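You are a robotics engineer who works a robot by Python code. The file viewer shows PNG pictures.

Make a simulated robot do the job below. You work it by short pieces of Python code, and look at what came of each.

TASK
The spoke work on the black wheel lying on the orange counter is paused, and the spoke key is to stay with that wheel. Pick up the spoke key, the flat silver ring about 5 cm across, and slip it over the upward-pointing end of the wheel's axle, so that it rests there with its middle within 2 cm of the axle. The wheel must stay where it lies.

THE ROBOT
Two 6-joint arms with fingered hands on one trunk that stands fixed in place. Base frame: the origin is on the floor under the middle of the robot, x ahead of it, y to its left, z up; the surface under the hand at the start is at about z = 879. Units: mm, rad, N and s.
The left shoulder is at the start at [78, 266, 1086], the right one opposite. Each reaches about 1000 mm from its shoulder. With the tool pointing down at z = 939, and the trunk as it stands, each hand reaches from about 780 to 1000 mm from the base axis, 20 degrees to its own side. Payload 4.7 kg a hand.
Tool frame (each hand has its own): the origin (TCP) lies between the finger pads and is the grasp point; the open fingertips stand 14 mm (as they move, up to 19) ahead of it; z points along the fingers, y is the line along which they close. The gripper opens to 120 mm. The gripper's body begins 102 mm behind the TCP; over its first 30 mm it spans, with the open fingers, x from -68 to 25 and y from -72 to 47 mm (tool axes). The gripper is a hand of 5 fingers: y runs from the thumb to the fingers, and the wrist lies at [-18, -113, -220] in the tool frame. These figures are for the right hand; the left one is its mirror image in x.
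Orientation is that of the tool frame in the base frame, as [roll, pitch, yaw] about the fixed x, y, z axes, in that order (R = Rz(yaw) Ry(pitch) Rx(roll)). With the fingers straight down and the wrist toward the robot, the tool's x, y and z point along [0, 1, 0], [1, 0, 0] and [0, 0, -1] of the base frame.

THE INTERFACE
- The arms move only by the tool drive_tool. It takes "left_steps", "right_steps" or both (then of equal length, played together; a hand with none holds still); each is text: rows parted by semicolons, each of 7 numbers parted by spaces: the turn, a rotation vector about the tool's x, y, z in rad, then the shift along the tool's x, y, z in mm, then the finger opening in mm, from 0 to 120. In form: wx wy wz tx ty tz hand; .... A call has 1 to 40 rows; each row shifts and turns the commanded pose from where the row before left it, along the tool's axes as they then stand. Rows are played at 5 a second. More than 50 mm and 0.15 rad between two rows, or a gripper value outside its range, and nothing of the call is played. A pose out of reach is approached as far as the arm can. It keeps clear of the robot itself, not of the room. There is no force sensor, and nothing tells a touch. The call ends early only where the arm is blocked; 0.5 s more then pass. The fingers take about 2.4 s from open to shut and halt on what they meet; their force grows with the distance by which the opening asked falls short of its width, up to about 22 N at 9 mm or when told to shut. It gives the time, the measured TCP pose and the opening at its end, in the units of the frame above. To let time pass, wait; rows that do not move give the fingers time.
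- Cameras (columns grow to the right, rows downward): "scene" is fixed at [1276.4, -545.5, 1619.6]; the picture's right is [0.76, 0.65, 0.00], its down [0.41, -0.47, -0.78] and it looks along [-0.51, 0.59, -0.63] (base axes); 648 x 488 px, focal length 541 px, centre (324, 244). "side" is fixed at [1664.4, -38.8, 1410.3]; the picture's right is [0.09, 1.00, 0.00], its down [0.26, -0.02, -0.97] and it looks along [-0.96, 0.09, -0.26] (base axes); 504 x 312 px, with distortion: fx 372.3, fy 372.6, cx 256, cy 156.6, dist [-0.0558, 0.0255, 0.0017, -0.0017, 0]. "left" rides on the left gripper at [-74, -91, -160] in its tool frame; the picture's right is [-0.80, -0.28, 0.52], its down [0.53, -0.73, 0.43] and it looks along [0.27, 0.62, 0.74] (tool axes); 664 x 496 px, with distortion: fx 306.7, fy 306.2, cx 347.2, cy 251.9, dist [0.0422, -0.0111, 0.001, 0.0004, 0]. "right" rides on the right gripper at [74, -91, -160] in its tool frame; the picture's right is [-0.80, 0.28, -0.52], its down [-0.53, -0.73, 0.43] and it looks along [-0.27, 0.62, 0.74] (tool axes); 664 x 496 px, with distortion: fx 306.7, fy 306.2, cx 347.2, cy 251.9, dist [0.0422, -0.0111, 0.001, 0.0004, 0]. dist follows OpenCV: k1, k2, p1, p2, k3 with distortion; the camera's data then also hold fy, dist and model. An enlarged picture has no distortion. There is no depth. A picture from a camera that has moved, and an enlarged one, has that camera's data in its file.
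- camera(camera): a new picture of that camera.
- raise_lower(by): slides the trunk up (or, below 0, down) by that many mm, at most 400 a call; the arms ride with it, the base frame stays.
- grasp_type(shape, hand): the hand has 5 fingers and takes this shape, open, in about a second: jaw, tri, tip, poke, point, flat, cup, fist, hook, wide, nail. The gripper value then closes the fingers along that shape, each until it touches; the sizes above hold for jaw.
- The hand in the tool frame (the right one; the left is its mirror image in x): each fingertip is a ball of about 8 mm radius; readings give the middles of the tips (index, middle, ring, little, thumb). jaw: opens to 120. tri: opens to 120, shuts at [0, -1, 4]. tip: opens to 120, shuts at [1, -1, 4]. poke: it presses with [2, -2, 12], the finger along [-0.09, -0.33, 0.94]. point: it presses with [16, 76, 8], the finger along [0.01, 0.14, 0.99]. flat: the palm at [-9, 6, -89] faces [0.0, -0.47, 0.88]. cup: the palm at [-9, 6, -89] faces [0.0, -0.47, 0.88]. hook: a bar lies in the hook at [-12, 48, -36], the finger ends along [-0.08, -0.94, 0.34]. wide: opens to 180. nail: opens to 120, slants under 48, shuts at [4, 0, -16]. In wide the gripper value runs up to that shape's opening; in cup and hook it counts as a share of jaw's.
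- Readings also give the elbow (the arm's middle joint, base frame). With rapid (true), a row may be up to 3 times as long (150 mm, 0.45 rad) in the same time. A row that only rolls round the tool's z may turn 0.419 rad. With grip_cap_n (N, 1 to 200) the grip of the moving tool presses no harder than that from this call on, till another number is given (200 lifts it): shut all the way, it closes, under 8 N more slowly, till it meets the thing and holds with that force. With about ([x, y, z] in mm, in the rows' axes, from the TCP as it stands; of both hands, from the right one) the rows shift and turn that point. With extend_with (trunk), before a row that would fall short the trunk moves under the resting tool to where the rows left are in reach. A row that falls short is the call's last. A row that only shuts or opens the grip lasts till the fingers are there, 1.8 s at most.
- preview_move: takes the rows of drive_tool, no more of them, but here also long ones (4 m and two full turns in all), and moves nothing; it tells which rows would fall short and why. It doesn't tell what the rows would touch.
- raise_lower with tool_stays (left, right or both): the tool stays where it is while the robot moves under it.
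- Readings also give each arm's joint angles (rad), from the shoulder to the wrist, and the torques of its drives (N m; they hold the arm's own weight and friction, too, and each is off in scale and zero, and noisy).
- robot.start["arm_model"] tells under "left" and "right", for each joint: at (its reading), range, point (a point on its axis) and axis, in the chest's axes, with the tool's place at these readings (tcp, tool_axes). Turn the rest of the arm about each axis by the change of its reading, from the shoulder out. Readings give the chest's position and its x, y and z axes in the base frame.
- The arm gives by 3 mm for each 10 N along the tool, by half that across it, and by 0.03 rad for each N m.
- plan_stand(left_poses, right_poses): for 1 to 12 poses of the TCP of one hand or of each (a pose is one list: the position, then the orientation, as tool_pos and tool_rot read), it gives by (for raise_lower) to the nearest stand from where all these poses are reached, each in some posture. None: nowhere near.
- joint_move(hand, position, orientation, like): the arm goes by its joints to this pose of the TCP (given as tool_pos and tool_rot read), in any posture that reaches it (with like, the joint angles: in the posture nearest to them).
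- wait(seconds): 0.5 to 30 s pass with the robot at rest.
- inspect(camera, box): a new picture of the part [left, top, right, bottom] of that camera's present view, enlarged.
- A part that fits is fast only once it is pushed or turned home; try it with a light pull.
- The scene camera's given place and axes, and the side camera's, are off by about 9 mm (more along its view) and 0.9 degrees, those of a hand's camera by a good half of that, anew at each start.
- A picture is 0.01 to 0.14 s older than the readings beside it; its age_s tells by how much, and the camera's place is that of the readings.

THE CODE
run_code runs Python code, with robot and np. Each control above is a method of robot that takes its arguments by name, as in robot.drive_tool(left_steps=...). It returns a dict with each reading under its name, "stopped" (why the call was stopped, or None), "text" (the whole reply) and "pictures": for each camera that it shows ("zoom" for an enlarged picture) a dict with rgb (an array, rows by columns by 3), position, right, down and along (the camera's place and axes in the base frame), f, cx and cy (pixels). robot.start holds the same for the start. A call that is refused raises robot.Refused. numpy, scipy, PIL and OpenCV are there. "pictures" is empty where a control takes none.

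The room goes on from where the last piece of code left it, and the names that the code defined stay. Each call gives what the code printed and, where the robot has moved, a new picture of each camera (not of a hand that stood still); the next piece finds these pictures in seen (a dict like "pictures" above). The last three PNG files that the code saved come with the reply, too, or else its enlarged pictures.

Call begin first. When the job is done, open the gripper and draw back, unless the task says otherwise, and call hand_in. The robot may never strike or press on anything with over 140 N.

Request:
begin()

```text
The code runs in /workdir/runs/start0.
clock: 0.0
left_tool_pos: [441.8, 406.9, 1166.3]
left_tool_rot: [-3.141, -0.003, 1.569]
left_opening: 119.6
left_shape: jaw
left_fingertips: [[-7.0, 67.9, 3.2], [13.5, 68.3, 4.5], [33.2, 68.8, -0.3], [51.1, 67.2, -21.7], [0.0, -68.7, 2.7]]
left_joint angles: [0.4, 2.365, 0.0, 2.166, 2.072, -0.951, 0.653]
left_joint torques: [6.67, 15.34, -0.85, -7.33, -0.58, 0.99, -0.08]
left_elbow: [30.6, 565.4, 1387.8]
right_tool_pos: [709.9, -7.9, 1388.9]
right_tool_rot: [-3.139, 0.002, 1.569]
right_opening: 119.6
right_shape: jaw
right_fingertips: [[6.8, 67.6, 3.2], [-12.9, 68.2, 5.0], [-32.9, 68.7, -0.3], [-50.7, 66.7, -22.2], [-0.1, -69.3, 2.9]]
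right_joint angles: [2.138, 0.199, 0.0, 0.583, 0.251, -2.016, 0.398]
right_joint torques: [29.24, 7.53, -1.96, 8.71, -0.74, 0.66, -0.32]
right_elbow: [432.0, -139.9, 1349.4]
trunk travel left (down, up): [-561.0, 379.0]
chest position: [4.2, 3.1, 1083.4]
chest axes: [[1.0, 0.0, -0.0034], [0.0, 1.0, -0.002], [0.0034, 0.002, 1.0]]
at 0 s; pictures: scene, right, left, side
```

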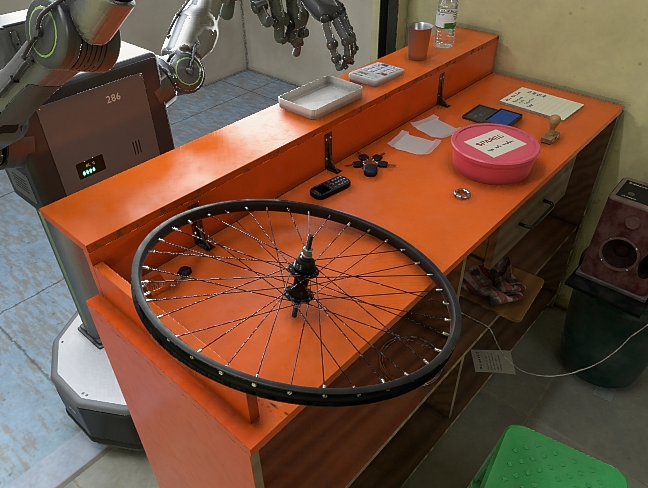

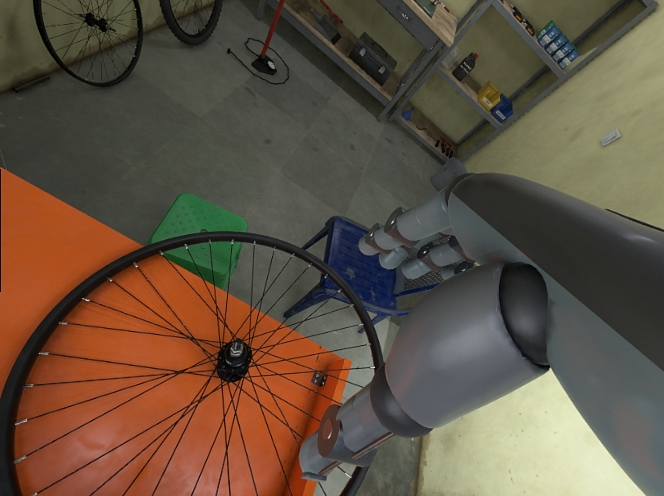

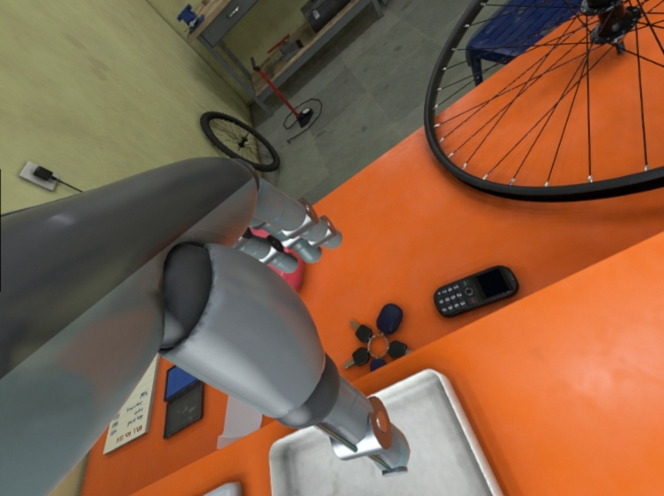

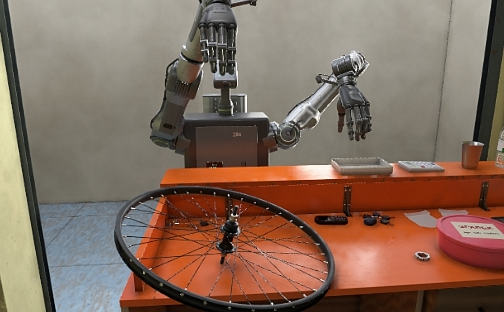

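```python
from PIL import Image
import cv2, json
print(robot.start.keys())
print(robot.start['arm_model'])
for k,v in robot.start['pictures'].items():
    print(k,{a:b for a,b in v.items() if a!='rgb'})
z1=robot.inspect(camera='scene',box=[420,160,510,228]); 
z2=robot.inspect(camera='scene',box=[240,220,370,330]); 
z3=robot.inspect(camera='side',box=[385,230,465,280]); 
for z in (z1,z2,z3):
    print({a:b for a,b in z['pictures']['zoom'].items() if a!='rgb'}, z['pictures']['zoom']['rgb'].shape)
```

```text
dict_keys(['stopped', 'text', 'clock', 'left_tool_pos', 'left_tool_rot', 'left_opening', 'left_shape', 'left_fingertips', 'left_joint angles', 'left_joint torques', 'left_elbow', 'right_tool_pos', 'right_tool_rot', 'right_opening', 'right_shape', 'right_fingertips', 'right_joint angles', 'right_joint torques', 'right_elbow', 'trunk travel left (down, up)', 'chest position', 'chest axes', 'pictures', 'arm_model'])
{'left': {'at': [0.39933, 2.36492, 0.0, 2.1663, 2.07205, -0.95086, 0.65206], 'range': [[-1.15192, 2.96706], [-0.40143, 2.56563], [0.0, 0.0], [0.03491, 2.51327], [-2.86234, 2.86234], [-2.00713, 2.00713], [-3.00197, 3.00197]], 'point': [[66.3, 189.1, 0.9], [74.9, 264.1, 2.8], [51.0, 355.1, 89.7], [25.0, 563.7, 304.6], [127.1, 529.1, 322.2], [319.2, 419.5, 306.5], [352.6, 419.7, 262.8]], 'axis': [[0.001, -0.9547, -0.2975], [0.9201, -0.1156, 0.3743], [0.0, 0.0, 0.0], [0.3444, 0.6941, -0.6322], [-0.8664, 0.4943, 0.0707], [-0.4826, -0.7925, -0.3728], [-0.6078, -0.0034, 0.7941]], 'slides': [False, False, False, False, False, False, False], 'tcp': [434.3, 402.7, 87.0], 'tool_axes': [[0.0009, 1.0, 0.005], [1.0, -0.0009, 0.0075], [0.0075, 0.005, -1.0]]}, 'right': {'at': [2.13855, 0.19984, 0.0, 0.58294, 0.25203, -2.01498, 0.39776], 'range': [[-1.15192, 2.96706], [-0.40143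, 2.56563], [0.0, 0.0], [0.03491, 2.51327], [-2.86234, 2.86234], [-2.00713, 2.00713], [-3.00197, 3.00197]], 'point': [[66.3, -193.5, 0.2], [85.0, -259.0, 32.9], [192.2, -226.6, 95.0], [424.9, -143.0, 266.0], [496.4, -109.0, 341.4], [585.3, -32.0, 529.3], [618.7, -31.9, 485.5]], 'axis': [[-0.001, -0.9559, 0.2936], [0.5405, -0.2475, -0.8041], [0.0, 0.0, 0.0], [0.0832, -0.9354, 0.3438], [0.4014, 0.3472, 0.8475], [0.3079, -0.9227, 0.2322], [0.6063, 0.0023, -0.7952]], 'slides': [False, False, False, False, False, False, False], 'tcp': [700.0, -13.5, 309.7], 'tool_axes': [[0.0001, 1.0, 0.0029], [1.0, -0.0001, 0.0057], [0.0057, 0.0029, -1.0]]}}
scene {'position': array([1276.4, -545.5, 1619.6]), 'right': array([0.7575, 0.6528, 0.    ]), 'down': array([ 0.409 , -0.4746, -0.7794]), 'along': array([-0.5088,  0.5904, -0.6266]), 'f': 541.3, 'cx': 324.0, 'cy': 244.0, 'age_s': 0.091}
right {'position': array([ 618.5,   66.4, 1548. ]), 'right': array([ 0.2793, -0.8029,  0.5267]), 'down': array([-0.734 , -0.5322, -0.422 ]), 'along': array([ 0.6191, -0.2687, -0.7379]), 'f': 306.7, 'cx': 347.2, 'cy': 251.9, 'fy': 306.2, 'dist': array([ 0.0422, -0.0111,  0.001 ,  0.0004,  0.    ]), 'model': 'radial', 'age_s': 0.072}
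left {'position': array([ 350.6,  332.6, 1326.4]), 'right': array([-0.2801, -0.8034, -0.5254]), 'down': array([-0.7328,  0.5325, -0.4234]), 'along': array([ 0.62  ,  0.2665, -0.738 ]), 'f': 306.7, 'cx': 347.2, 'cy': 251.9, 'fy': 306.2, 'dist': array([ 0.0422, -0.0111,  0.001 ,  0.0004,  0.    ]), 'model': 'radial', 'age_s': 0.067}
side {'position': array([1664.4,  -38.8, 1410.3]), 'right': array([0.0925, 0.9957, 0.    ]), 'down': array([ 0.2606, -0.0242, -0.9651]), 'along': array([-0.961 ,  0.0893, -0.2617]), 'f': 372.3, 'cx': 256.0, 'cy': 156.6, 'fy': 372.6, 'dist': array([-0.0558,  0.0255,  0.0017, -0.0017,  0.    ]), 'model': 'radial', 'age_s': 0.076}
{'position': array([1276.4, -545.5, 1619.6]), 'right': array([0.7575, 0.6528, 0.    ]), 'down': array([ 0.409 , -0.4746, -0.7794]), 'along': array([-0.5088,  0.5904, -0.6266]), 'f': 3884.8, 'cx': -687.9, 'cy': 602.8, 'age_s': 0.091} (488, 648, 3)
{'position': array([1276.4, -545.5, 1619.6]), 'right': array([0.7575, 0.6528, 0.    ]), 'down': array([ 0.409 , -0.4746, -0.7794]), 'along': array([-0.5088,  0.5904, -0.6266]), 'f': 2401.5, 'cx': 408.3, 'cy': 106.5, 'age_s': 0.091} (488, 648, 3)
{'position': array([1664.4,  -38.8, 1410.3]), 'right': array([0.0925, 0.9957, 0.    ]), 'down': array([ 0.2606, -0.0242, -0.9651]), 'along': array([-0.961 ,  0.0893, -0.2617]), 'f': 2248.7, 'cx': -786.7, 'cy': -446.2, 'age_s': 0.076} (313, 504, 3)
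at 0 s; pictures: 002_zoom.png, 003_zoom.png, 004_zoom.png
```

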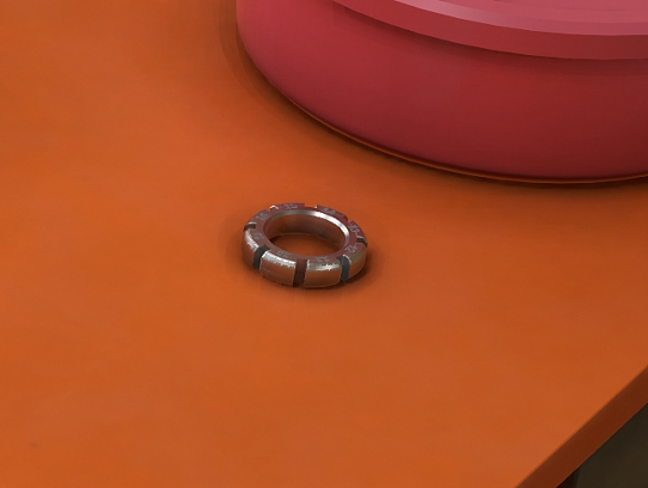

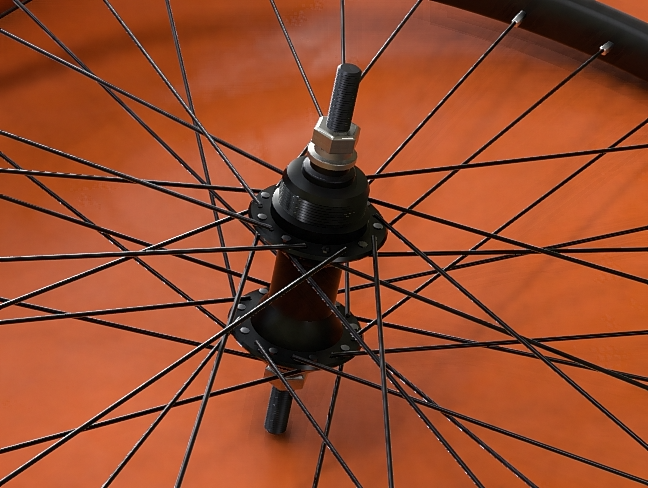

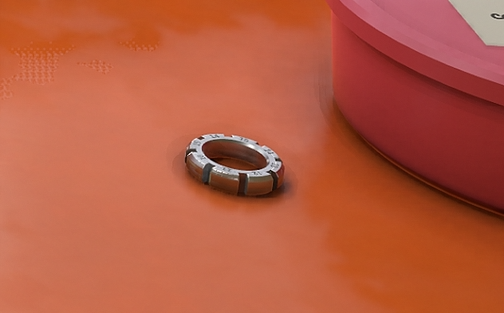

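```python
from scipy.spatial.transform import Rotation as Rot
def ray(p,u,v):
    if 'dist' in p and p['dist'] is not None:
        K=np.array([[p['f'],0,p['cx']],[0,p.get('fy',p['f']),p['cy']],[0,0,1]])
        x,y=cv2.undistortPoints(np.array([[[u,v]]],float),K,np.array(p['dist'],float))[0,0]
    else:
        x=(u-p['cx'])/p['f']; y=(v-p['cy'])/p.get('fy',p['f'])
    d=np.array(p['along'])+x*np.array(p['right'])+y*np.array(p['down'])
    return np.array(p['position'],float), d/np.linalg.norm(d)
def tri(rs):
    A=np.zeros((3,3));b=np.zeros(3)
    for o,d in rs:
        M=np.eye(3)-np.outer(d,d);A+=M;b+=M@o
    X=np.linalg.solve(A,b)
    return X,[round(float(np.linalg.norm(np.cross(X-o,d))),1) for o,d in rs]
def atz(r,z):
    o,d=r;return o+d*(z-o[2])/d[2]
def proj(p,X):
    q=np.array(X,float)-p['position']
    c=np.array([q@p['right'],q@p['down'],q@p['along']])
    x,y=c[0]/c[2],c[1]/c[2]
    if 'dist' in p:
        k1,k2,p1,p2,k3=p['dist'];r2=x*x+y*y;f=1+k1*r2+k2*r2*r2+k3*r2**3
        x,y=x*f+2*p1*x*y+p2*(r2+2*x*x), y*f+p1*(r2+2*y*y)+2*p2*x*y
    return np.array([p['cx']+p['f']*x,p['cy']+p.get('fy',p['f'])*y])
Z1,Z2,Z3=[z['pictures']['zoom'] for z in (z1,z2,z3)]
print(tri([ray(Z1,305,231),ray(Z3,234,155)]))
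Z4=robot.inspect(camera='side',box=[180,195,290,275])['pictures']['zoom']
Z5=robot.inspect(camera='right',box=[180,320,290,400])['pictures']['zoom']
Z6=robot.inspect(camera='left',box=[550,0,660,80])['pictures']['zoom']
```

```text
(array([816.05243033, 497.23359947, 896.29471536]), [5.2, 5.2])
at 0 s; pictures: 005_zoom.png, 006_zoom.png, 007_zoom.png
```

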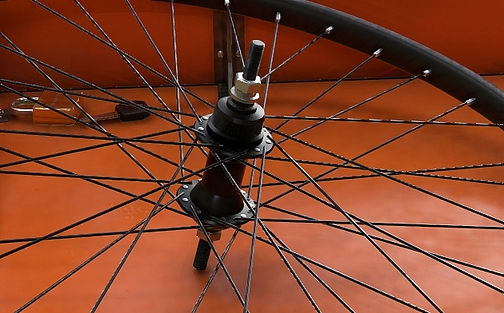

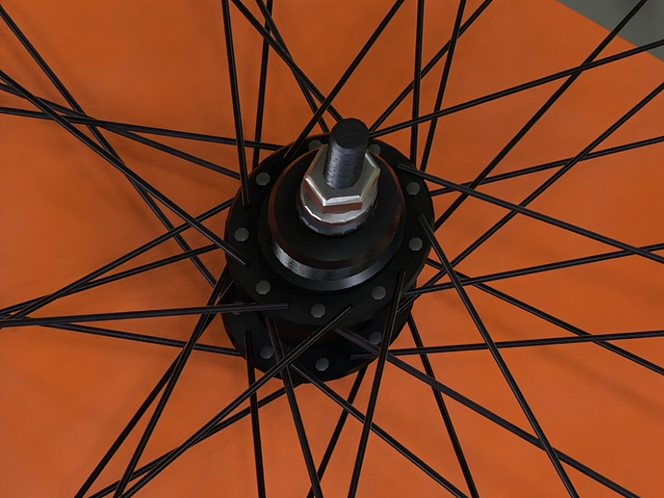

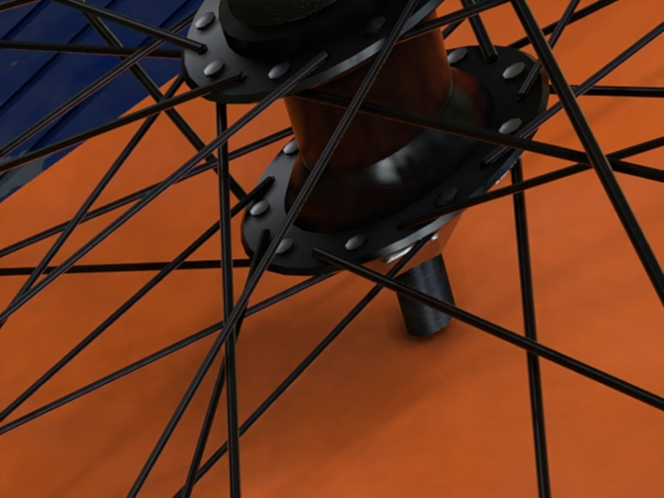

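```python
tip,e=tri([ray(Z2,349,69),ray(Z4,257,43),ray(Z5,349,133)]);print(tip,e)
print(tri([ray(Z2,349,69),ray(Z5,349,133)]),tri([ray(Z4,257,43),ray(Z5,349,133)]),tri([ray(Z2,349,69),ray(Z4,257,43)]))
foot,e=tri([ray(Z2,275,428),ray(Z4,199,266),ray(Z6,429,325)]);print(foot,e)
ax=(tip-foot);print(np.linalg.norm(ax),ax/np.linalg.norm(ax))
print(atz(ray(Z1,305,231),889),atz(ray(Z3,234,155),889))
S0=robot.start['pictures']
# landmarks
print('phone',tri([ray(S0['scene'],330,187),ray(S0['side'],331,219),ray(S0['left'],476,290)]))
print('keyring',tri([ray(S0['scene'],370,161),ray(S0['left'],378,346)]))
print('tray corner',tri([ray(S0['scene'],313,113),ray(S0['left'],436,371)]))
print('pink',tri([ray(S0['scene'],495,142),ray(S0['side'],480,231)]))
for P in ([816,497,890],[816,497,1000],list(tip+[0,0,30])):
    print(robot.plan_stand(left_poses=[list(P)+[-3.1416,0,1.5708]])['text'])
```

```text
[ 772.1627709    -2.0313688  1038.65435546] [5.1, 5.3, 2.4]
(array([7.71236298e+02, 9.66961712e-01, 1.04003553e+03]), [2.7, 2.7]) (array([ 770.53208164,   -4.23217736, 1035.60035204]), [2.7, 2.7]) (array([ 779.6596212 ,   -5.10951186, 1043.4159905 ]), [4.0, 4.0])
[767.86451976 -45.96731122 870.26729401] [3.0, 3.3, 1.7]
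174.07769662625563 [0.02469157 0.25239271 0.9673098 ]
[807.42172149 516.86025944 889.        ] [812.48309428 497.60680104 889.        ]
phone (array([535.76823635, 328.87716002, 878.60128352]), [5.8, 7.3, 3.1])
keyring (array([532.43631026, 505.52957905, 875.81170352]), [2.2, 2.2])
tray corner (array([ 424.72785786,  401.77917404, 1020.91582753]), [1.1, 1.1])
pink (array([800.31514588, 670.81059982, 952.7414604 ]), [7.4, 7.4])
by: 0.0
by: 100.0
by: 200.0
at 0 s; pictures: scene, side
```

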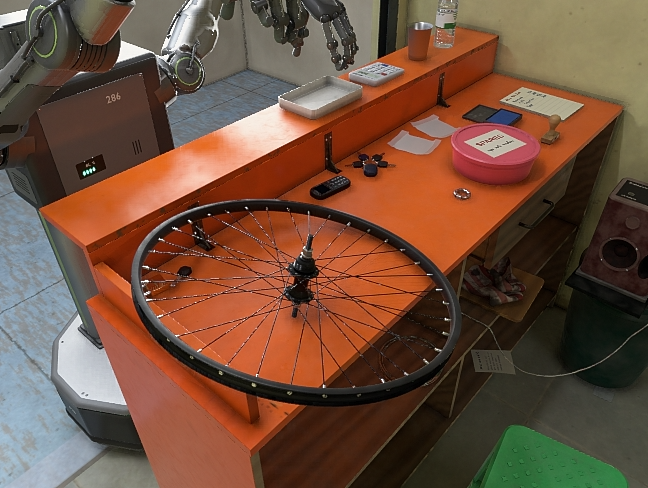

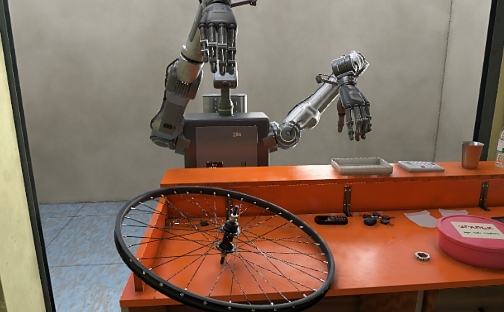

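```python
ST=dict(robot.start)
def upd(r):
    for k,v in r.items():
        if k not in('pictures',): ST[k]=v
    return r
def pose(h):
    return np.array(ST[h+'_tool_pos'],float), Rot.from_euler('xyz',ST[h+'_tool_rot']).as_matrix()
def rows_to(p0,R0,p1,R1,op,step=30,astep=0.1,n=None):
    p1=np.array(p1,float)
    w=Rot.from_matrix(R0.T@R1).as_rotvec()
    if n is None: n=max(1,int(np.ceil(max(np.linalg.norm(p1-p0)/step,np.linalg.norm(w)/astep))))
    rows=[];R=R0.copy()
    for i in range(n):
        t=R.T@((p1-p0)/n)
        rows.append(list(w/n)+list(t)+[op])
        R=R@Rot.from_rotvec(w/n).as_matrix()
    return rows
def txt(rows): return '; '.join(' '.join('%.4f'%x for x in r) for r in rows)
def show(h):
    print(h,ST[h+'_tool_pos'],ST[h+'_tool_rot'],'open',ST[h+'_opening'],'elbow',ST[h+'_elbow'],'q',ST[h+'_joint angles'],'stopped',ST['stopped'])
def go(h,p1,R1=None,op=None,step=30,astep=0.1,preview=False,**kw):
    p0,R0=pose(h)
    if R1 is None:R1=R0
    if op is None: op=OP[h]
    rows=rows_to(p0,R0,p1,R1,op,step,astep)
    if preview:
        r=robot.preview_move(**{h+'_steps':txt(rows)});print(r['text']);return r
    r=upd(robot.drive_tool(**{h+'_steps':txt(rows)},**kw));OP[h]=op;show(h);return r
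OP={'left':120,'right':120}
RD=np.array([[0,1,0],[1,0,0],[0,0,-1.]])
def Rz(d): return Rot.from_euler('z',d,degrees=True).as_matrix()
def Rx(d): return Rot.from_euler('x',d,degrees=True).as_matrix()
def Ry(d): return Rot.from_euler('y',d,degrees=True).as_matrix()
def rpy(R): return list(Rot.from_matrix(R).as_euler('xyz'))
for yaw in (-45,-30,-15,0,15,30,45,60):
    R=Rz(yaw)@RD
    r=robot.plan_stand(left_poses=[[812,500,885]+rpy(R),[812,500,1000]+rpy(R)])
    r2=robot.plan_stand(left_poses=[[772,0,1070]+rpy(Rx(-14.6)@R),[772,-15,990]+rpy(Rx(-14.6)@R)])
    print(yaw,r['text'],r2['text'])
go('right',[680,-330,1300],RD,preview=True)
go('left',[780,480,1100],RD,preview=True)
```

```text
-45 by: None by: 100.0
-30 by: 100.0 by: 100.0
-15 by: 0.0 by: 100.0
0 by: 0.0 by: 100.0
15 by: 0.0 by: 100.0
30 by: 0.0 by: 200.0
45 by: 0.0 by: 200.0
60 by: 0.0 by: 300.0
right hand would fall short: row 1, 2, 3, 4, 5, 6, 7, 8, 9, 10, 11, 12 (row 1: joint 5 at its end (1 is at the shoulder); short by 24.0 mm and 0.0 rad; no clear posture reaches the last pose from here; it does with the tool turned by [0.524, 0.0, 0.0] rad about the base axes; with extend_with the robot looks for a place from which the rows are in reach)
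right fingertips at the last pose, as now bent (base frame): [[746.0, -324.0, 1296.0], [747.0, -344.0, 1295.0], [748.0, -364.0, 1300.0], [746.0, -382.0, 1322.0], [609.0, -331.0, 1297.0]]
left hand would fall short: row 4, 5, 6, 7, 8, 9, 10, 11, 12 (row 4: joint 2 at its end (1 is at the shoulder); short by 30.0 mm and 0.0 rad; another posture of the arm reaches the last pose; with extend_with the robot looks for a place from which the rows are in reach)
left fingertips at the last pose, as now bent (base frame): [[847.0, 473.0, 1098.0], [847.0, 493.0, 1097.0], [848.0, 513.0, 1102.0], [846.0, 531.0, 1124.0], [710.0, 480.0, 1099.0]]
at 0 s; pictures: scene, side
```

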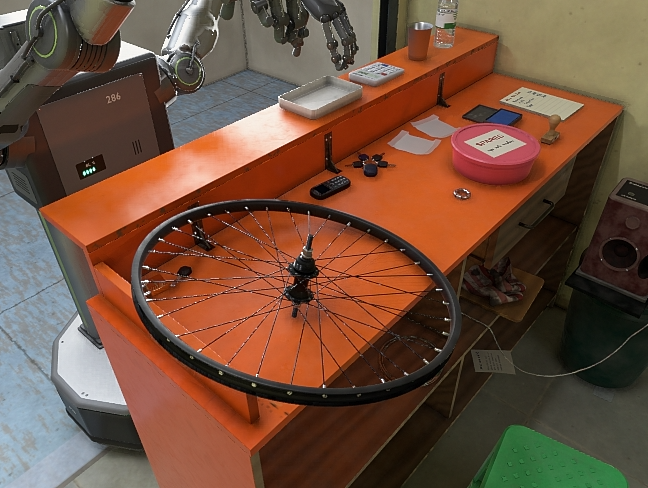

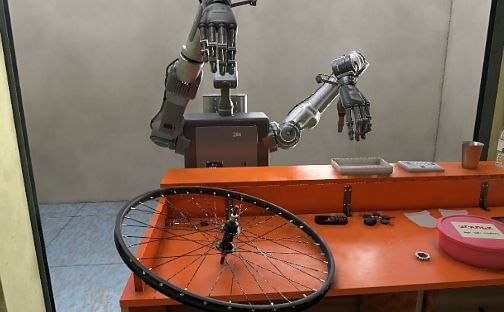

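```python
from scipy.optimize import least_squares
AM=robot.start['arm_model']
def fk(h,q,dz=0.,full=False):
    m=AM[h];R=np.eye(3);t=np.zeros(3);pts=[]
    for i in range(7):
        a=np.array(m['axis'][i]);p=np.array(m['point'][i])
        pts.append(R@p+t)
        if np.linalg.norm(a)<.5: continue
        Ri=Rot.from_rotvec(a/np.linalg.norm(a)*(q[i]-m['at'][i])).as_matrix()
        t=t+R@(p-Ri@p);R=R@Ri
    C=np.array(robot.start['chest axes']).T;c=np.array(robot.start['chest position'])+[0,0,dz]
    P=C@(R@np.array(m['tcp'])+t)+c;RR=C@R@np.array(m['tool_axes']).T
    if full: return P,RR,[C@x+c for x in pts]
    return P,RR
IDX=[0,1,3,4,5,6]
def ik(h,P,R,dz,q0):
    rg=np.array(AM[h]['range'])[IDX]
    def f(x):
        q=np.zeros(7);q[IDX]=x;p,r=fk(h,q,dz)
        return np.r_[p-P,300*Rot.from_matrix(R.T@r).as_rotvec()]
    x0=np.clip(np.array(q0)[IDX],rg[:,0]+1e-3,rg[:,1]-1e-3)
    s=least_squares(f,x0,bounds=(rg[:,0],rg[:,1]),max_nfev=60)
    q=np.zeros(7);q[IDX]=s.x
    return q,np.linalg.norm(s.fun)
def allik(h,P,R,dz,n=14):
    rg=np.array(AM[h]['range']);out=[];rs=np.random.RandomState(0)
    for i in range(n):
        q,e=ik(h,np.array(P,float),R,dz,rs.uniform(rg[:,0],rg[:,1]))
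        if e<1 and not any(np.abs(q-o).max()<.05 for o in out): out.append(q)
    return out
np.set_printoptions(precision=2,suppress=True,linewidth=160)
print(fk('left',ST['left_joint angles']))
for dz in (0,100,200,300):
  for nm,P,R in (('key',[812,500,885],RD),('keyup',[812,500,1050],RD),('axle',[772,0,1070],Rx(-14.6)@RD)):
    for q in allik('left',P,R,dz):
        print(dz,nm,q,'elbow',fk('left',q,dz,True)[2][3])
```

```text
(array([ 438.85,  405.95, 1168.47]), array([[ 0.,  1.,  0.],
       [ 1., -0.,  0.],
       [ 0.,  0., -1.]]))
0 key [ 0.91  0.74  0.    1.2   0.66 -1.52  0.01] elbow [413.49 501.22 944.56]
0 keyup [ 1.2   0.8   0.    1.08  0.67 -1.71 -0.02] elbow [ 451.13  491.98 1057.02]
0 axle [ 1.35  0.05  0.    1.39  0.24 -1.95  0.6 ] elbow [ 502.56  179.23 1010.92]
100 key [ 0.79  0.68  0.    1.16  0.63 -1.36 -0.02] elbow [392.04 491.28 992.54]
100 keyup [ 1.01  0.77  0.    1.18  0.68 -1.6   0.01] elbow [ 428.86  501.76 1084.88]
100 axle [ 1.15 -0.03  0.    1.48  0.14 -1.86  0.53] elbow [ 473.31  171.93 1027.26]
200 key [ 0.72  0.6   0.    1.04  0.6  -1.17 -0.09] elbow [ 377.98  472.65 1054.67]
200 keyup [ 0.87  0.72  0.    1.19  0.65 -1.46  0.  ] elbow [ 405.5   498.9  1124.93]
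200 axle [ 0.98 -0.1   0.    1.49  0.05 -1.72  0.46] elbow [ 433.2   164.38 1059.17]
300 key [ 0.71  0.53  0.    0.79 -2.54  0.93  2.92] elbow [ 380.13  447.02 1136.88]
300 key [ 0.71  0.53  0.    0.79  0.6  -0.93 -0.22] elbow [ 380.19  447.05 1136.97]
300 keyup [ 0.76  0.65  0.    1.13  0.61 -1.3  -0.04] elbow [ 385.95  485.62 1177.49]
300 axle [ 0.83 -0.15  0.    1.43 -0.01 -1.53  0.4 ] elbow [ 391.83  159.67 1109.35]
at 0 s; pictures: none, as the robot has not moved
```

```python
for dz in (0,100,200,300):
    q,e=ik('right',*pose('right'),dz,ST['right_joint angles']);print(dz,q,e,fk('right',q,dz,True)[2][3])
r=upd(robot.raise_lower(by=300,tool_stays='right'));print(r['text'])
```

```text
0 [ 2.16  0.2   0.    0.53  0.25 -1.98  0.39] 1.3288897200929938e-13 [ 425.34 -136.39 1353.54]
100 [ 1.96  0.14  0.    0.72  0.22 -2.01  0.42] 39.9419614807866 [ 467.91 -134.56 1375.67]
200 [ 1.69  0.07  0.    1.03  0.16 -2.01  0.43] 64.37532746602244 [ 500.85 -139.58 1357.93]
300 [ 1.38 -0.05  0.    1.39 -0.02 -2.01  0.39] 60.671461479117724 [ 493.16 -134.98 1317.83]
clock: 1.0
left_tool_pos: [443.3, 406.0, 1169.1]
left_tool_rot: [-3.141, -0.001, 1.569]
left_opening: 119.6
left_shape: jaw
left_fingertips: [[-7.0, 67.9, 3.2], [13.5, 68.3, 4.5], [33.2, 68.8, -0.3], [51.1, 67.2, -21.7], [0.0, -68.7, 2.7]]
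left_joint angles: [0.398, 2.365, 0.0, 2.168, 2.072, -0.949, 0.654]
left_joint torques: [6.59, 14.28, -0.8, -7.62, -0.61, 0.92, -0.11]
left_elbow: [30.7, 566.9, 1391.6]
right_tool_pos: [711.3, -7.1, 1388.6]
right_tool_rot: [-3.139, 0.002, 1.569]
right_opening: 119.7
right_shape: jaw
right_fingertips: [[6.8, 67.6, 3.2], [-12.9, 68.2, 5.0], [-32.9, 68.7, -0.3], [-50.7, 66.7, -22.2], [-0.1, -69.3, 2.9]]
right_joint angles: [2.126, 0.197, 0.0, 0.606, 0.25, -2.025, 0.401]
right_joint torques: [29.82, 7.65, -2.42, 7.09, -0.72, 0.54, -0.26]
right_elbow: [432.9, -139.8, 1349.3]
right hand out of reach, approached as far as the arm can: row 1
trunk travel left (down, up): [-564.0, 376.0]
chest position: [4.0, 1.2, 1087.8]
chest axes: [[1.0, 0.0, -0.0036], [0.0, 1.0, -0.0021], [0.0036, 0.0021, 1.0]]
at 1 s; pictures: scene, side
```

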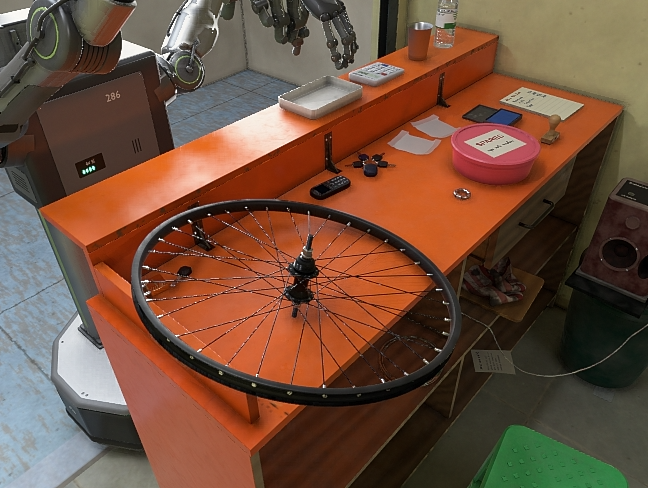

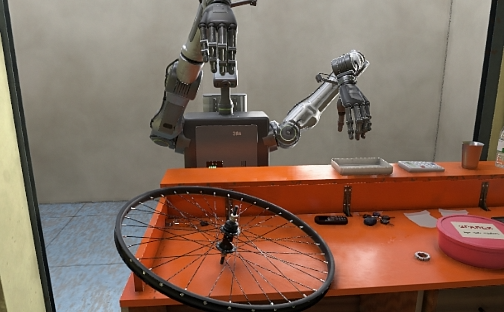

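```python
Rr=Ry(-40)@RD
for P in ([760,-330,1380],[700,-350,1380],[800,-300,1380]):
  for dz in (0,150,300):
    q,e=ik('right',np.array(P,float),Rr,dz,ST['right_joint angles']);print(P,dz,q,round(e,1),fk('right',q,dz,True)[2][3])
p0,R0=pose('right')
rows=rows_to(p0,R0,p0+[60,0,20],Ry(-25)@RD,120)+rows_to(p0+[60,0,20],Ry(-25)@RD,[800,-300,1400],Rr,120)
print(robot.preview_move(right_steps=txt(rows))['text'])
```

```text
[760, -330, 1380] 0 [ 1.5   0.74  0.    1.57  0.5  -1.72  0.3 ] 0.0 [ 480.87 -430.63 1162.85]
[760, -330, 1380] 150 [ 1.16  0.73  0.    1.88  0.49 -1.65  0.42] 0.0 [ 459.89 -468.73 1179.79]
[760, -330, 1380] 300 [ 0.84  0.65  0.    2.03  0.37 -1.48  0.44] 0.0 [ 407.49 -474.15 1200.06]
[700, -350, 1380] 0 [ 1.47  0.85  0.    1.73  0.64 -1.82  0.4 ] 0.0 [ 457.53 -474.94 1166.46]
[700, -350, 1380] 150 [ 1.11  0.88  0.    2.04  0.63 -1.71  0.56] 0.0 [ 425.18 -523.74 1191.34]
[700, -350, 1380] 300 [ 0.76  0.8   0.    2.2   0.47 -1.53  0.58] 0.0 [ 368.16 -532.69 1212.14]
[800, -300, 1380] 0 [ 1.54  0.64  0.    1.46  0.4  -1.65  0.26] 0.0 [ 496.13 -389.76 1165.15]
[800, -300, 1380] 150 [ 1.21  0.61  0.    1.76  0.37 -1.6   0.35] 0.0 [ 482.96 -419.91 1177.3 ]
[800, -300, 1380] 300 [ 0.9   0.52  0.    1.91  0.27 -1.45  0.36] 0.0 [ 434.58 -422.33 1197.06]
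every row is in reach
right fingertips at the last pose, as now bent (base frame): [[852.0, -295.0, 1441.0], [852.0, -315.0, 1441.0], [850.0, -335.0, 1445.0], [834.0, -353.0, 1460.0], [746.0, -302.0, 1354.0]]
at 1 s; pictures: scene, side
```

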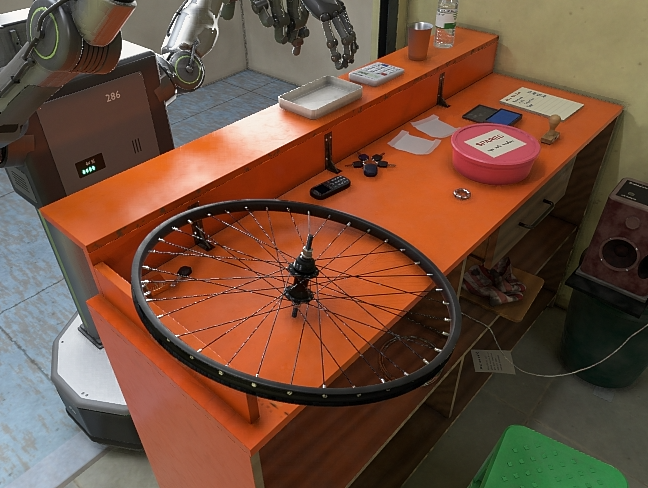

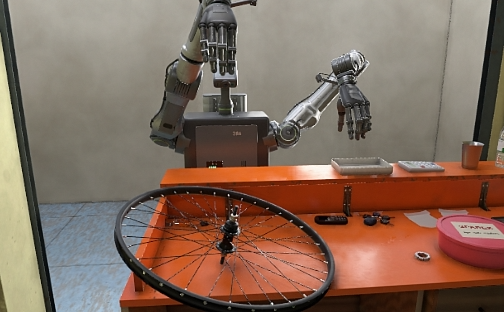

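```python
r=upd(robot.drive_tool(right_steps=txt(rows)));show('right')
if r['stopped'] is None:
    r=upd(robot.raise_lower(by=300,tool_stays='right'));print(r['text'])
```

```text
right [794.8, -304.8, 1401.3] [2.442, -0.005, 1.574] open 119.7 elbow [491.7, -392.9, 1185.9] q [1.573, 0.658, 0.0, 1.438, 0.422, -1.662, 0.257] stopped None
clock: 10.3
left_tool_pos: [443.8, 407.3, 1469.4]
left_tool_rot: [-3.141, -0.001, 1.569]
left_opening: 119.6
left_shape: jaw
left_fingertips: [[-7.0, 67.9, 3.2], [13.5, 68.3, 4.5], [33.2, 68.8, -0.3], [51.1, 67.2, -21.7], [0.0, -68.7, 2.7]]
left_joint angles: [0.403, 2.358, 0.0, 2.162, 2.072, -0.96, 0.651]
left_joint torques: [6.31, 14.66, -0.66, -7.51, -0.46, 0.9, -0.19]
left_elbow: [30.6, 566.2, 1686.5]
right_tool_pos: [795.4, -304.2, 1399.4]
right_tool_rot: [2.442, -0.005, 1.574]
right_opening: 119.7
right_shape: jaw
right_fingertips: [[6.8, 67.6, 3.2], [-12.9, 68.2, 5.0], [-32.9, 68.7, -0.3], [-50.7, 66.7, -22.2], [-0.1, -69.3, 2.9]]
right_joint angles: [0.927, 0.56, 0.0, 1.929, 0.305, -1.478, 0.382]
right_joint torques: [28.56, 6.44, -2.54, 6.62, -1.05, 1.31, -0.25]
right_elbow: [438.4, -434.4, 1215.1]
trunk travel left (down, up): [-864.0, 76.0]
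chest position: [4.6, 1.5, 1384.5]
chest axes: [[1.0, 0.0, -0.0034], [0.0, 1.0, -0.0005], [0.0034, 0.0005, 1.0]]
at 10 s; pictures: scene, right, left, side
```

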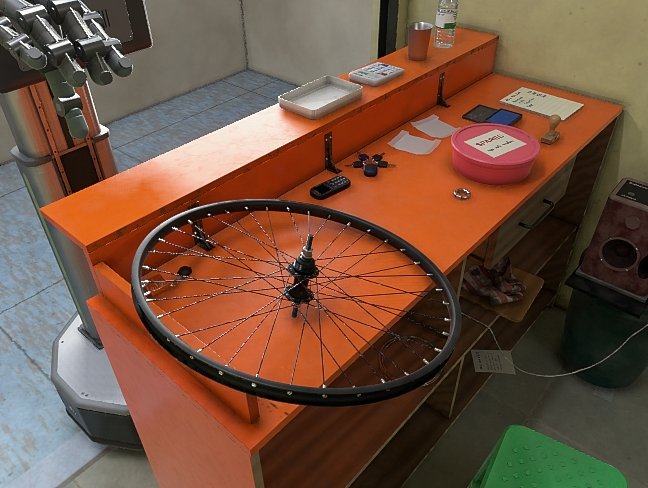

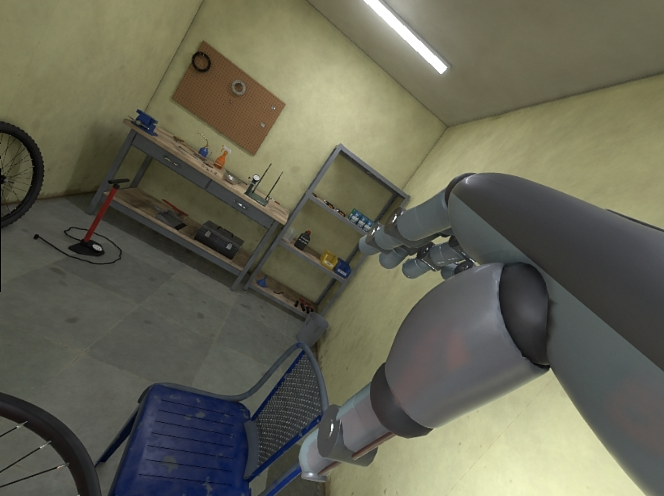

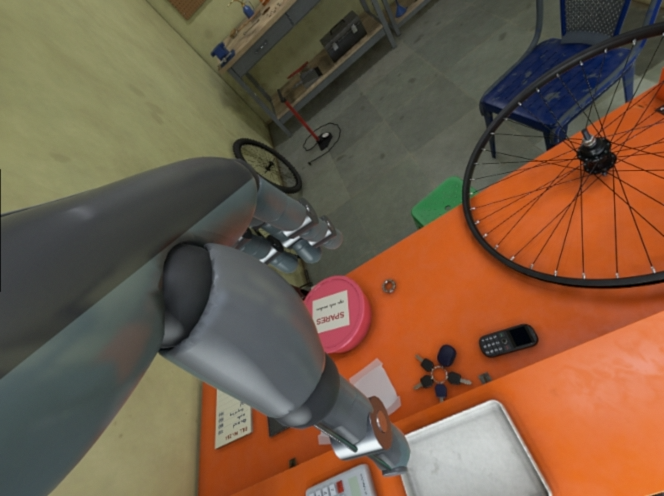

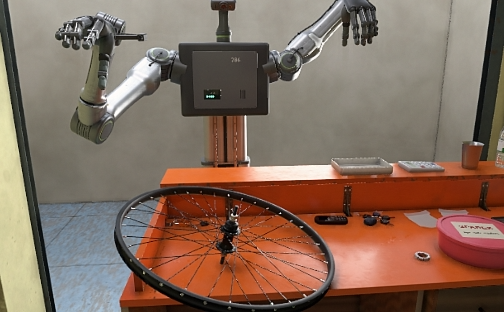

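```python
L1=seen['left']
print(atz(ray(L1,390,286),885))
q0=np.array(ST['left_joint angles'])
q1,e=ik('left',np.array([790,490,1100.]),RD,300,[0.76,0.65,0,1.13,0.61,-1.3,-0.04]);print(q1,e)
for s in np.linspace(0,1,9):
    P,R,pts=fk('left',q0+(q1-q0)*s,300,True);print(round(s,2),P,'elbow',pts[3],'wrist',pts[5],'z',R[:,2])
```

```text
[784.94 517.33 885.  ]
[ 0.75  0.7   0.    1.3   0.64 -1.43  0.04] 1.3295819471366116e-13
0.0 [ 438.7   407.38 1468.77] elbow [  30.6   569.49 1684.77] wrist [ 324.66  425.04 1688.76] z [ 0.  0. -1.]
0.12 [ 486.82  457.35 1479.23] elbow [  58.43  623.59 1621.97] wrist [ 347.05  481.12 1683.22] z [ 0.13 -0.   -0.99]
0.25 [ 535.78  508.35 1473.82] elbow [  95.12  661.29 1552.46] wrist [ 376.27  534.04 1662.52] z [ 0.23 -0.01 -0.97]
0.38 [ 585.51  554.6  1449.31] elbow [ 139.15  680.78 1479.84] wrist [ 413.48  578.51 1626.93] z [ 0.29 -0.01 -0.96]
0.5 [ 635.52  589.02 1404.64] elbow [ 188.33  681.07 1407.68] wrist [ 458.78  609.1  1578.06] z [ 0.31 -0.01 -0.95]
0.62 [ 684.32  604.28 1341.61] elbow [ 239.98  662.08 1339.35] wrist [ 510.98  620.71 1518.79] z [ 0.29 -0.01 -0.96]
0.75 [ 729.09  594.39 1264.95] elbow [ 291.02  624.61 1277.84] wrist [ 567.48  609.19 1453.03] z [ 0.23 -0.01 -0.97]
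0.88 [ 765.83  556.13 1181.71] elbow [ 338.24  570.32 1225.6 ] wrist [ 624.34  571.84 1385.29] z [ 0.13 -0.01 -0.99]
1.0 [ 790.  490. 1100.] elbow [ 378.44  501.7  1184.42] wrist [ 676.53  507.82 1320.27] z [-0.  0. -1.]
at 10 s; pictures: none, as the robot has not moved
```

```python
r=upd(robot.joint_move(hand='left',position=[790,490,1100],orientation=rpy(RD),like=list(q1)));show('left');print(r['text'][-300:])
```

```text
left [790.2, 489.4, 1099.4] [3.141, -0.005, 1.569] open 119.6 elbow [370.6, 505.1, 1186.5] q [0.737, 0.703, 0.0, 1.326, 0.644, -1.435, 0.052] stopped None
2, 0.0, 1.937, 0.307, -1.484, 0.386]
right_joint torques: [29.44, 6.37, -2.38, 6.45, -1.03, 1.14, -0.31]
right_elbow: [435.0, -434.5, 1216.1]
trunk travel left (down, up): [-864.0, 76.0]
chest position: [7.5, -0.1, 1386.5]
chest axes: [[1.0, 0.0, -0.0051], [0.0, 1.0, -0.0006], [0.0051, 0.0006, 1.0]]
at 17 s; pictures: scene, left, side
```

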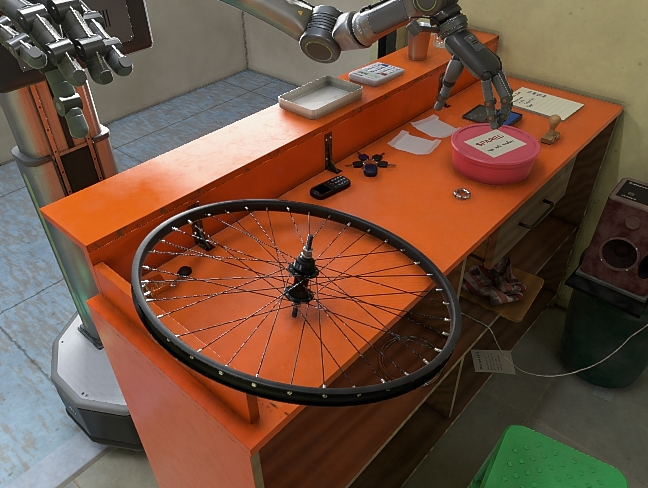

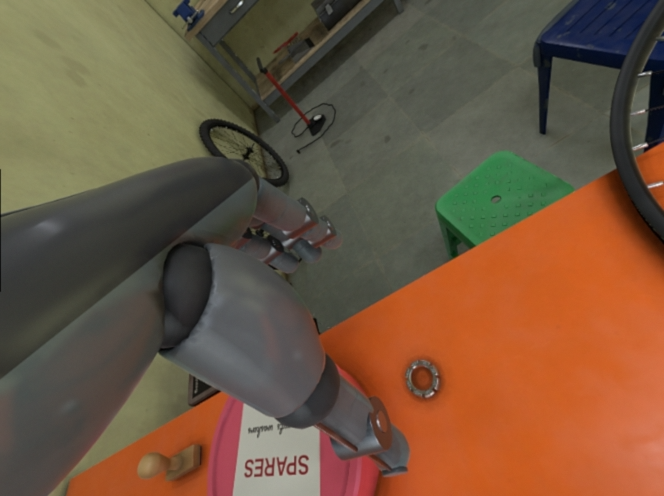

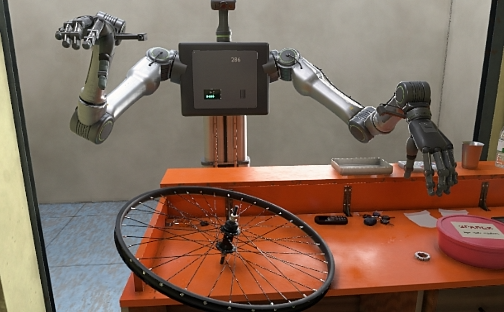

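```python
L2=seen['left']
A1=robot.inspect(camera='left',box=[368,337,478,419])['pictures']['zoom']
r=upd(robot.grasp_type(shape='tri',hand='left'));print(ST['left_fingertips'])
go('left',[790,420,990],RD,op=120)
A2f=robot.camera(camera='left')['pictures']['left']
u,v=proj(A2f,[797,510,885]);print(u,v)
go('left',[720,500,1010],RD,op=120)
A3f=robot.camera(camera='left')['pictures']['left']
u,v=proj(A3f,[797,510,885]);print(u,v)
A3=robot.inspect(camera='left',box=[int(u-55),int(v-41),int(u+55),int(v+41)])['pictures']['zoom']
Image.fromarray(A1['rgb']).save('a1.png');Image.fromarray(A2f['rgb']).save('a2.png');Image.fromarray(A3['rgb']).save('a3.png')
```

```text
[[-10.0, 67.2, 3.8], [9.4, 68.1, 5.2], [29.8, -9.0, -59.4], [43.0, -11.4, -68.5], [-0.2, -69.0, 2.7]]
left [789.3, 419.7, 990.8] [-3.134, 0.003, 1.57] open 118.4 elbow [360.2, 445.0, 1115.0] q [0.644, 0.511, 0.0, 1.319, 0.469, -1.323, 0.066] stopped None
326.4691343328713 385.0389753810981
left [719.7, 498.8, 1010.2] [3.134, 0.006, 1.569] open 118.4 elbow [288.0, 529.4, 1123.3] q [0.482, 0.716, 0.0, 1.508, 0.67, -1.328, 0.101] stopped None
379.0796857157019 292.24135177456117
at 21 s; pictures: scene, left, side, a1.png, a2.png, a3.png
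```

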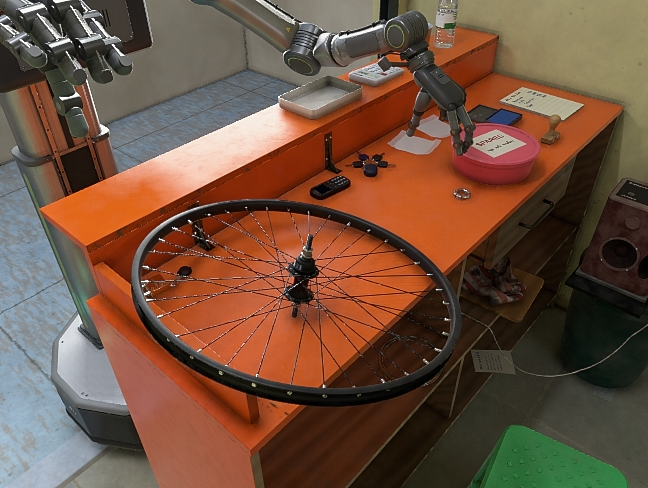

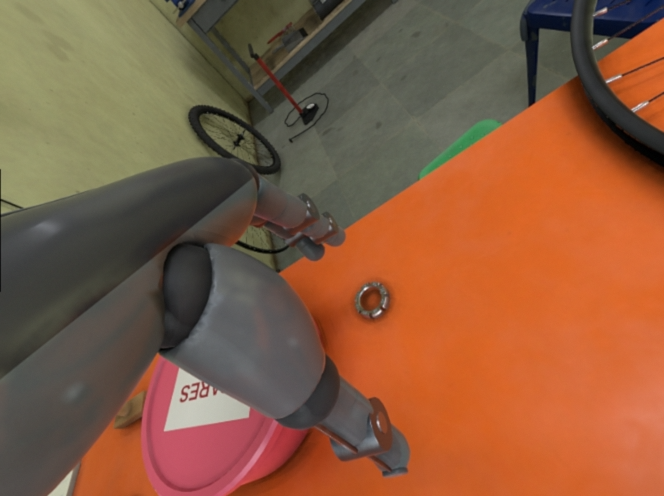

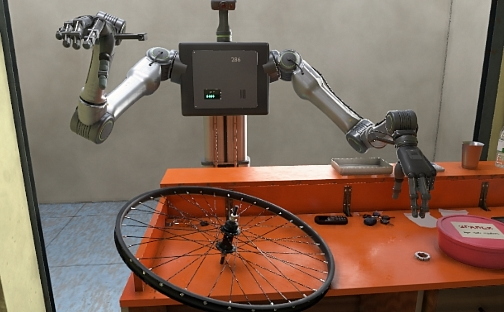

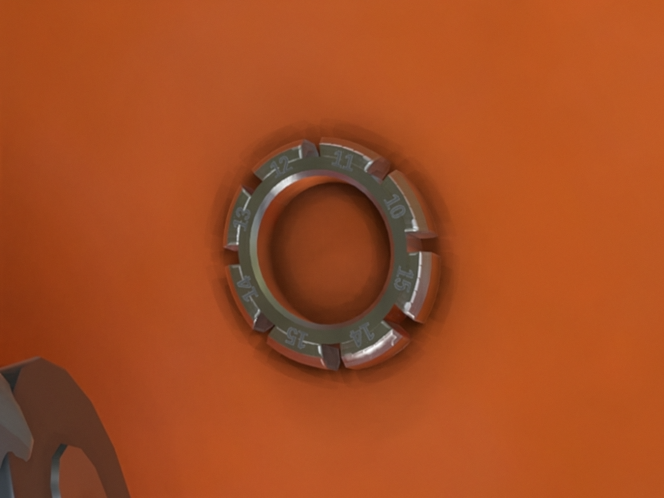

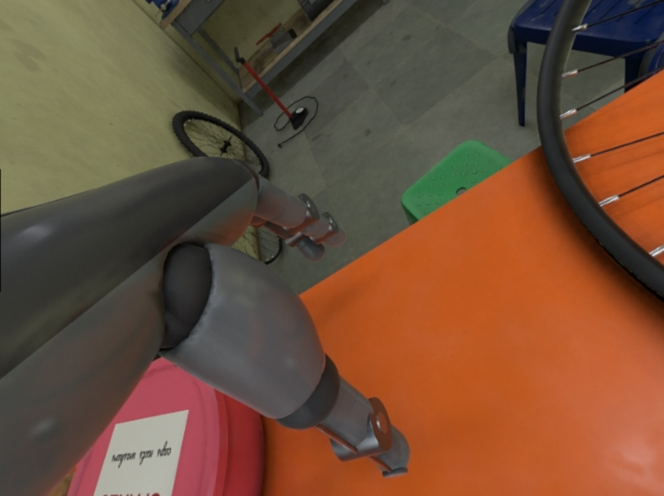

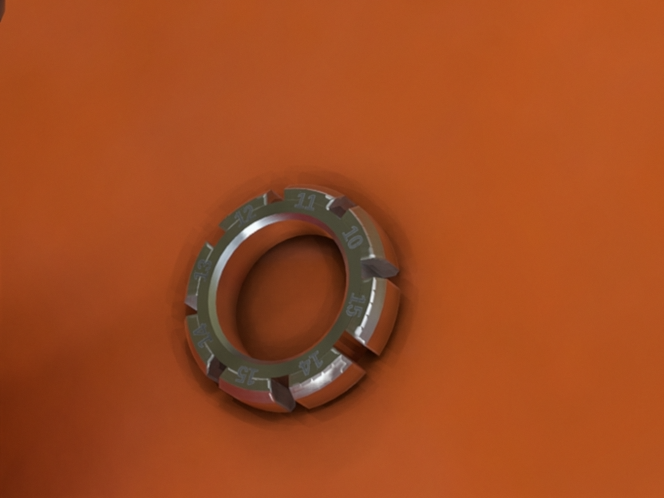

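```python
print(tri([ray(A1,321,247),ray(A3,278,287)]))
go('left',[850,560,1020],RD,op=120)
A4f=robot.camera(camera='left')['pictures']['left']
u,v=proj(A4f,[790,512,885]);print(u,v)
A4=robot.inspect(camera='left',box=[int(u-55),int(v-41),int(u+55),int(v+41)])['pictures']['zoom']
```

```text
(array([789.3 , 518.03, 897.01]), [0.2, 0.2])
left [850.7, 562.0, 1019.8] [-3.139, 0.0, 1.577] open 118.4 elbow [419.9, 479.2, 1229.5] q [0.899, 0.674, 0.0, 0.688, 0.693, -1.077, -0.29] stopped None
512.4006857016595 401.6460498240056
at 23 s; pictures: scene, left, side, 050_zoom.png
```

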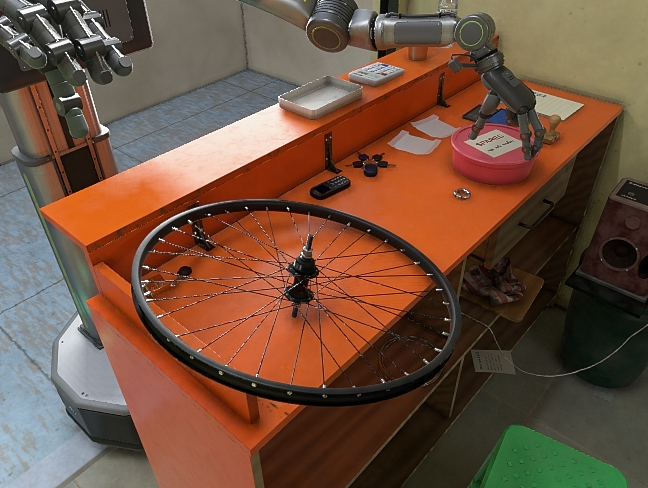

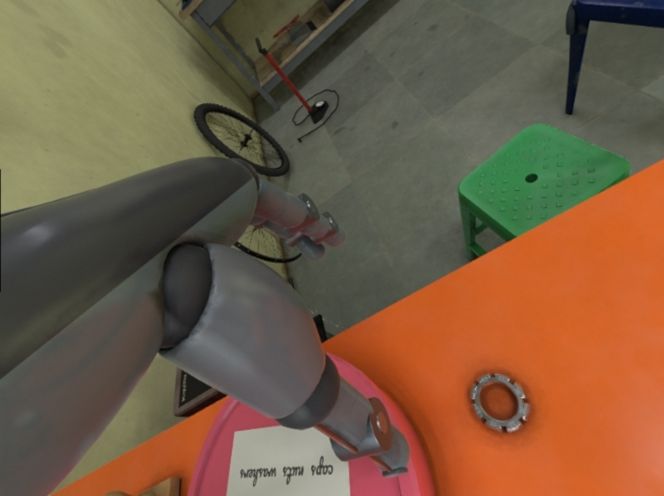

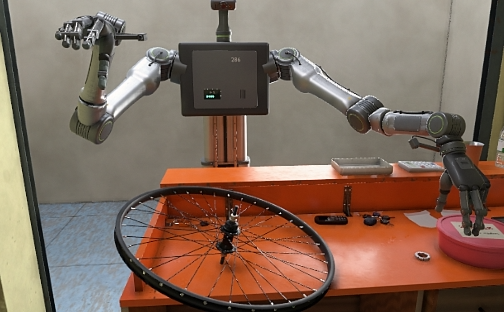

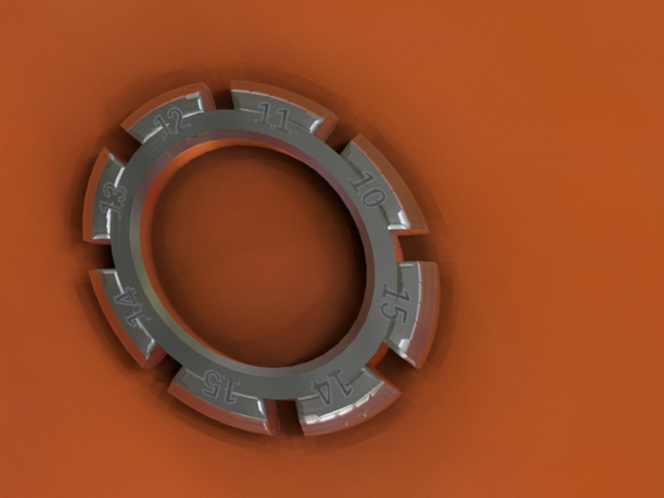

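```python
print(tri([ray(A1,321,247),ray(A3,278,287),ray(A4,253,253)]))
print(tri([ray(A3,278,287),ray(A4,253,253)]))
print(tri([ray(A1,321,247),ray(A4,253,253)]))
# numerals
for nm,a,b,c in (('11',(342,160),(305,202),(274,116)),('10',(395,207),(352,237),(367,189)),('15',(405,279),(357,305),(395,305)),('15b',(297,337),(246,377),(221,385)),('13',(241,219),(201,269),(112,200))):
    print(nm,tri([ray(A1,*a),ray(A3,*b),ray(A4,*c)]))
K,_=tri([ray(A1,321,247),ray(A3,278,287),ray(A4,253,253)])
for p in [(82,215),(440,290),(260,81),(320,435),(130,345),(390,160)]:
    X=atz(ray(A4,*p),K[2]-5);print('outer',X,np.linalg.norm((X-K)[:2]))
for p in [(141,230),(367,270),(240,139),(280,367)]:
    X=atz(ray(A4,*p),K[2]-1);print('inner',X,np.linalg.norm((X-K)[:2]))
# thickness: inner wall bottom edge in A3
for z in (K[2]-8,K[2]-10,K[2]-12,K[2]-14):
    print(z,[round(np.linalg.norm((atz(ray(A3,*p),z)-K)[:2]),1) for p in [(255,262),(280,242),(238,300)]])
for p in [(330,353),(380,392),(420,445),(435,490)]:
    print('box lid edge',atz(ray(A4f,*p),955))
for p in [(163,360),(205,385),(228,440),(228,490)]:
    print('box lid edge',atz(ray(A2f,*p),955))
for p in [(262,440),(262,490)]:
    print('box base',atz(ray(A2f,*p),880))
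```

```text
(array([792.16, 520.08, 891.05]), [1.4, 0.6, 0.9])
(array([792.98, 520.45, 890.73]), [0.1, 0.1])
(array([793.58, 521.88, 881.49]), [0.5, 0.5])
11 (array([805.09, 509.43, 890.14]), [1.6, 0.6, 1.1])
10 (array([793.41, 503.9 , 890.38]), [1.9, 0.7, 1.2])
15 (array([781.3 , 508.06, 890.21]), [1.7, 0.8, 1.0])
15b (array([780.31, 531.81, 890.09]), [1.7, 0.7, 1.0])
13 (array([803.67, 532.84, 890.99]), [1.8, 0.7, 1.2])
outer [805.28 538.71 886.05] 22.78106749762319
outer [782.17 503.27 886.05] 19.552673853647466
outer [811.21 509.18 886.05] 21.954221458463433
outer [773.05 524.71 886.05] 19.656849802769393
outer [789.37 540.82 886.05] 20.926900267870458
outer [796.95 500.18 886.05] 20.475336170201565
inner [800.33 531.93 890.05] 14.39681677453232
inner [786.64 509.36 890.05] 12.05448687754182
inner [805.32 514.89 890.05] 14.153025810650625
inner [780.76 524.52 890.05] 12.227518822518798
883.0459793766124 [np.float64(13.6), np.float64(13.5), np.float64(13.4)]
881.0459793766124 [np.float64(15.0), np.float64(14.7), np.float64(14.6)]
879.0459793766124 [np.float64(16.4), np.float64(15.9), np.float64(15.9)]
877.0459793766124 [np.float64(17.8), np.float64(17.2), np.float64(17.3)]
box lid edge [864.51 617.52 955.  ]
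box lid edge [819.08 584.81 955.  ]
box lid edge [780.57 570.08 955.  ]
box lid edge [757.81 571.19 955.  ]
box lid edge [880.95 659.51 955.  ]
box lid edge [825.56 593.33 955.  ]
box lid edge [770.93 566.2  955.  ]
box lid edge [739.29 567.62 955.  ]
box base [780.89 602.01 880.  ]
box base [741.19 607.53 880.  ]
at 23 s; pictures: none, as the robot has not moved
```

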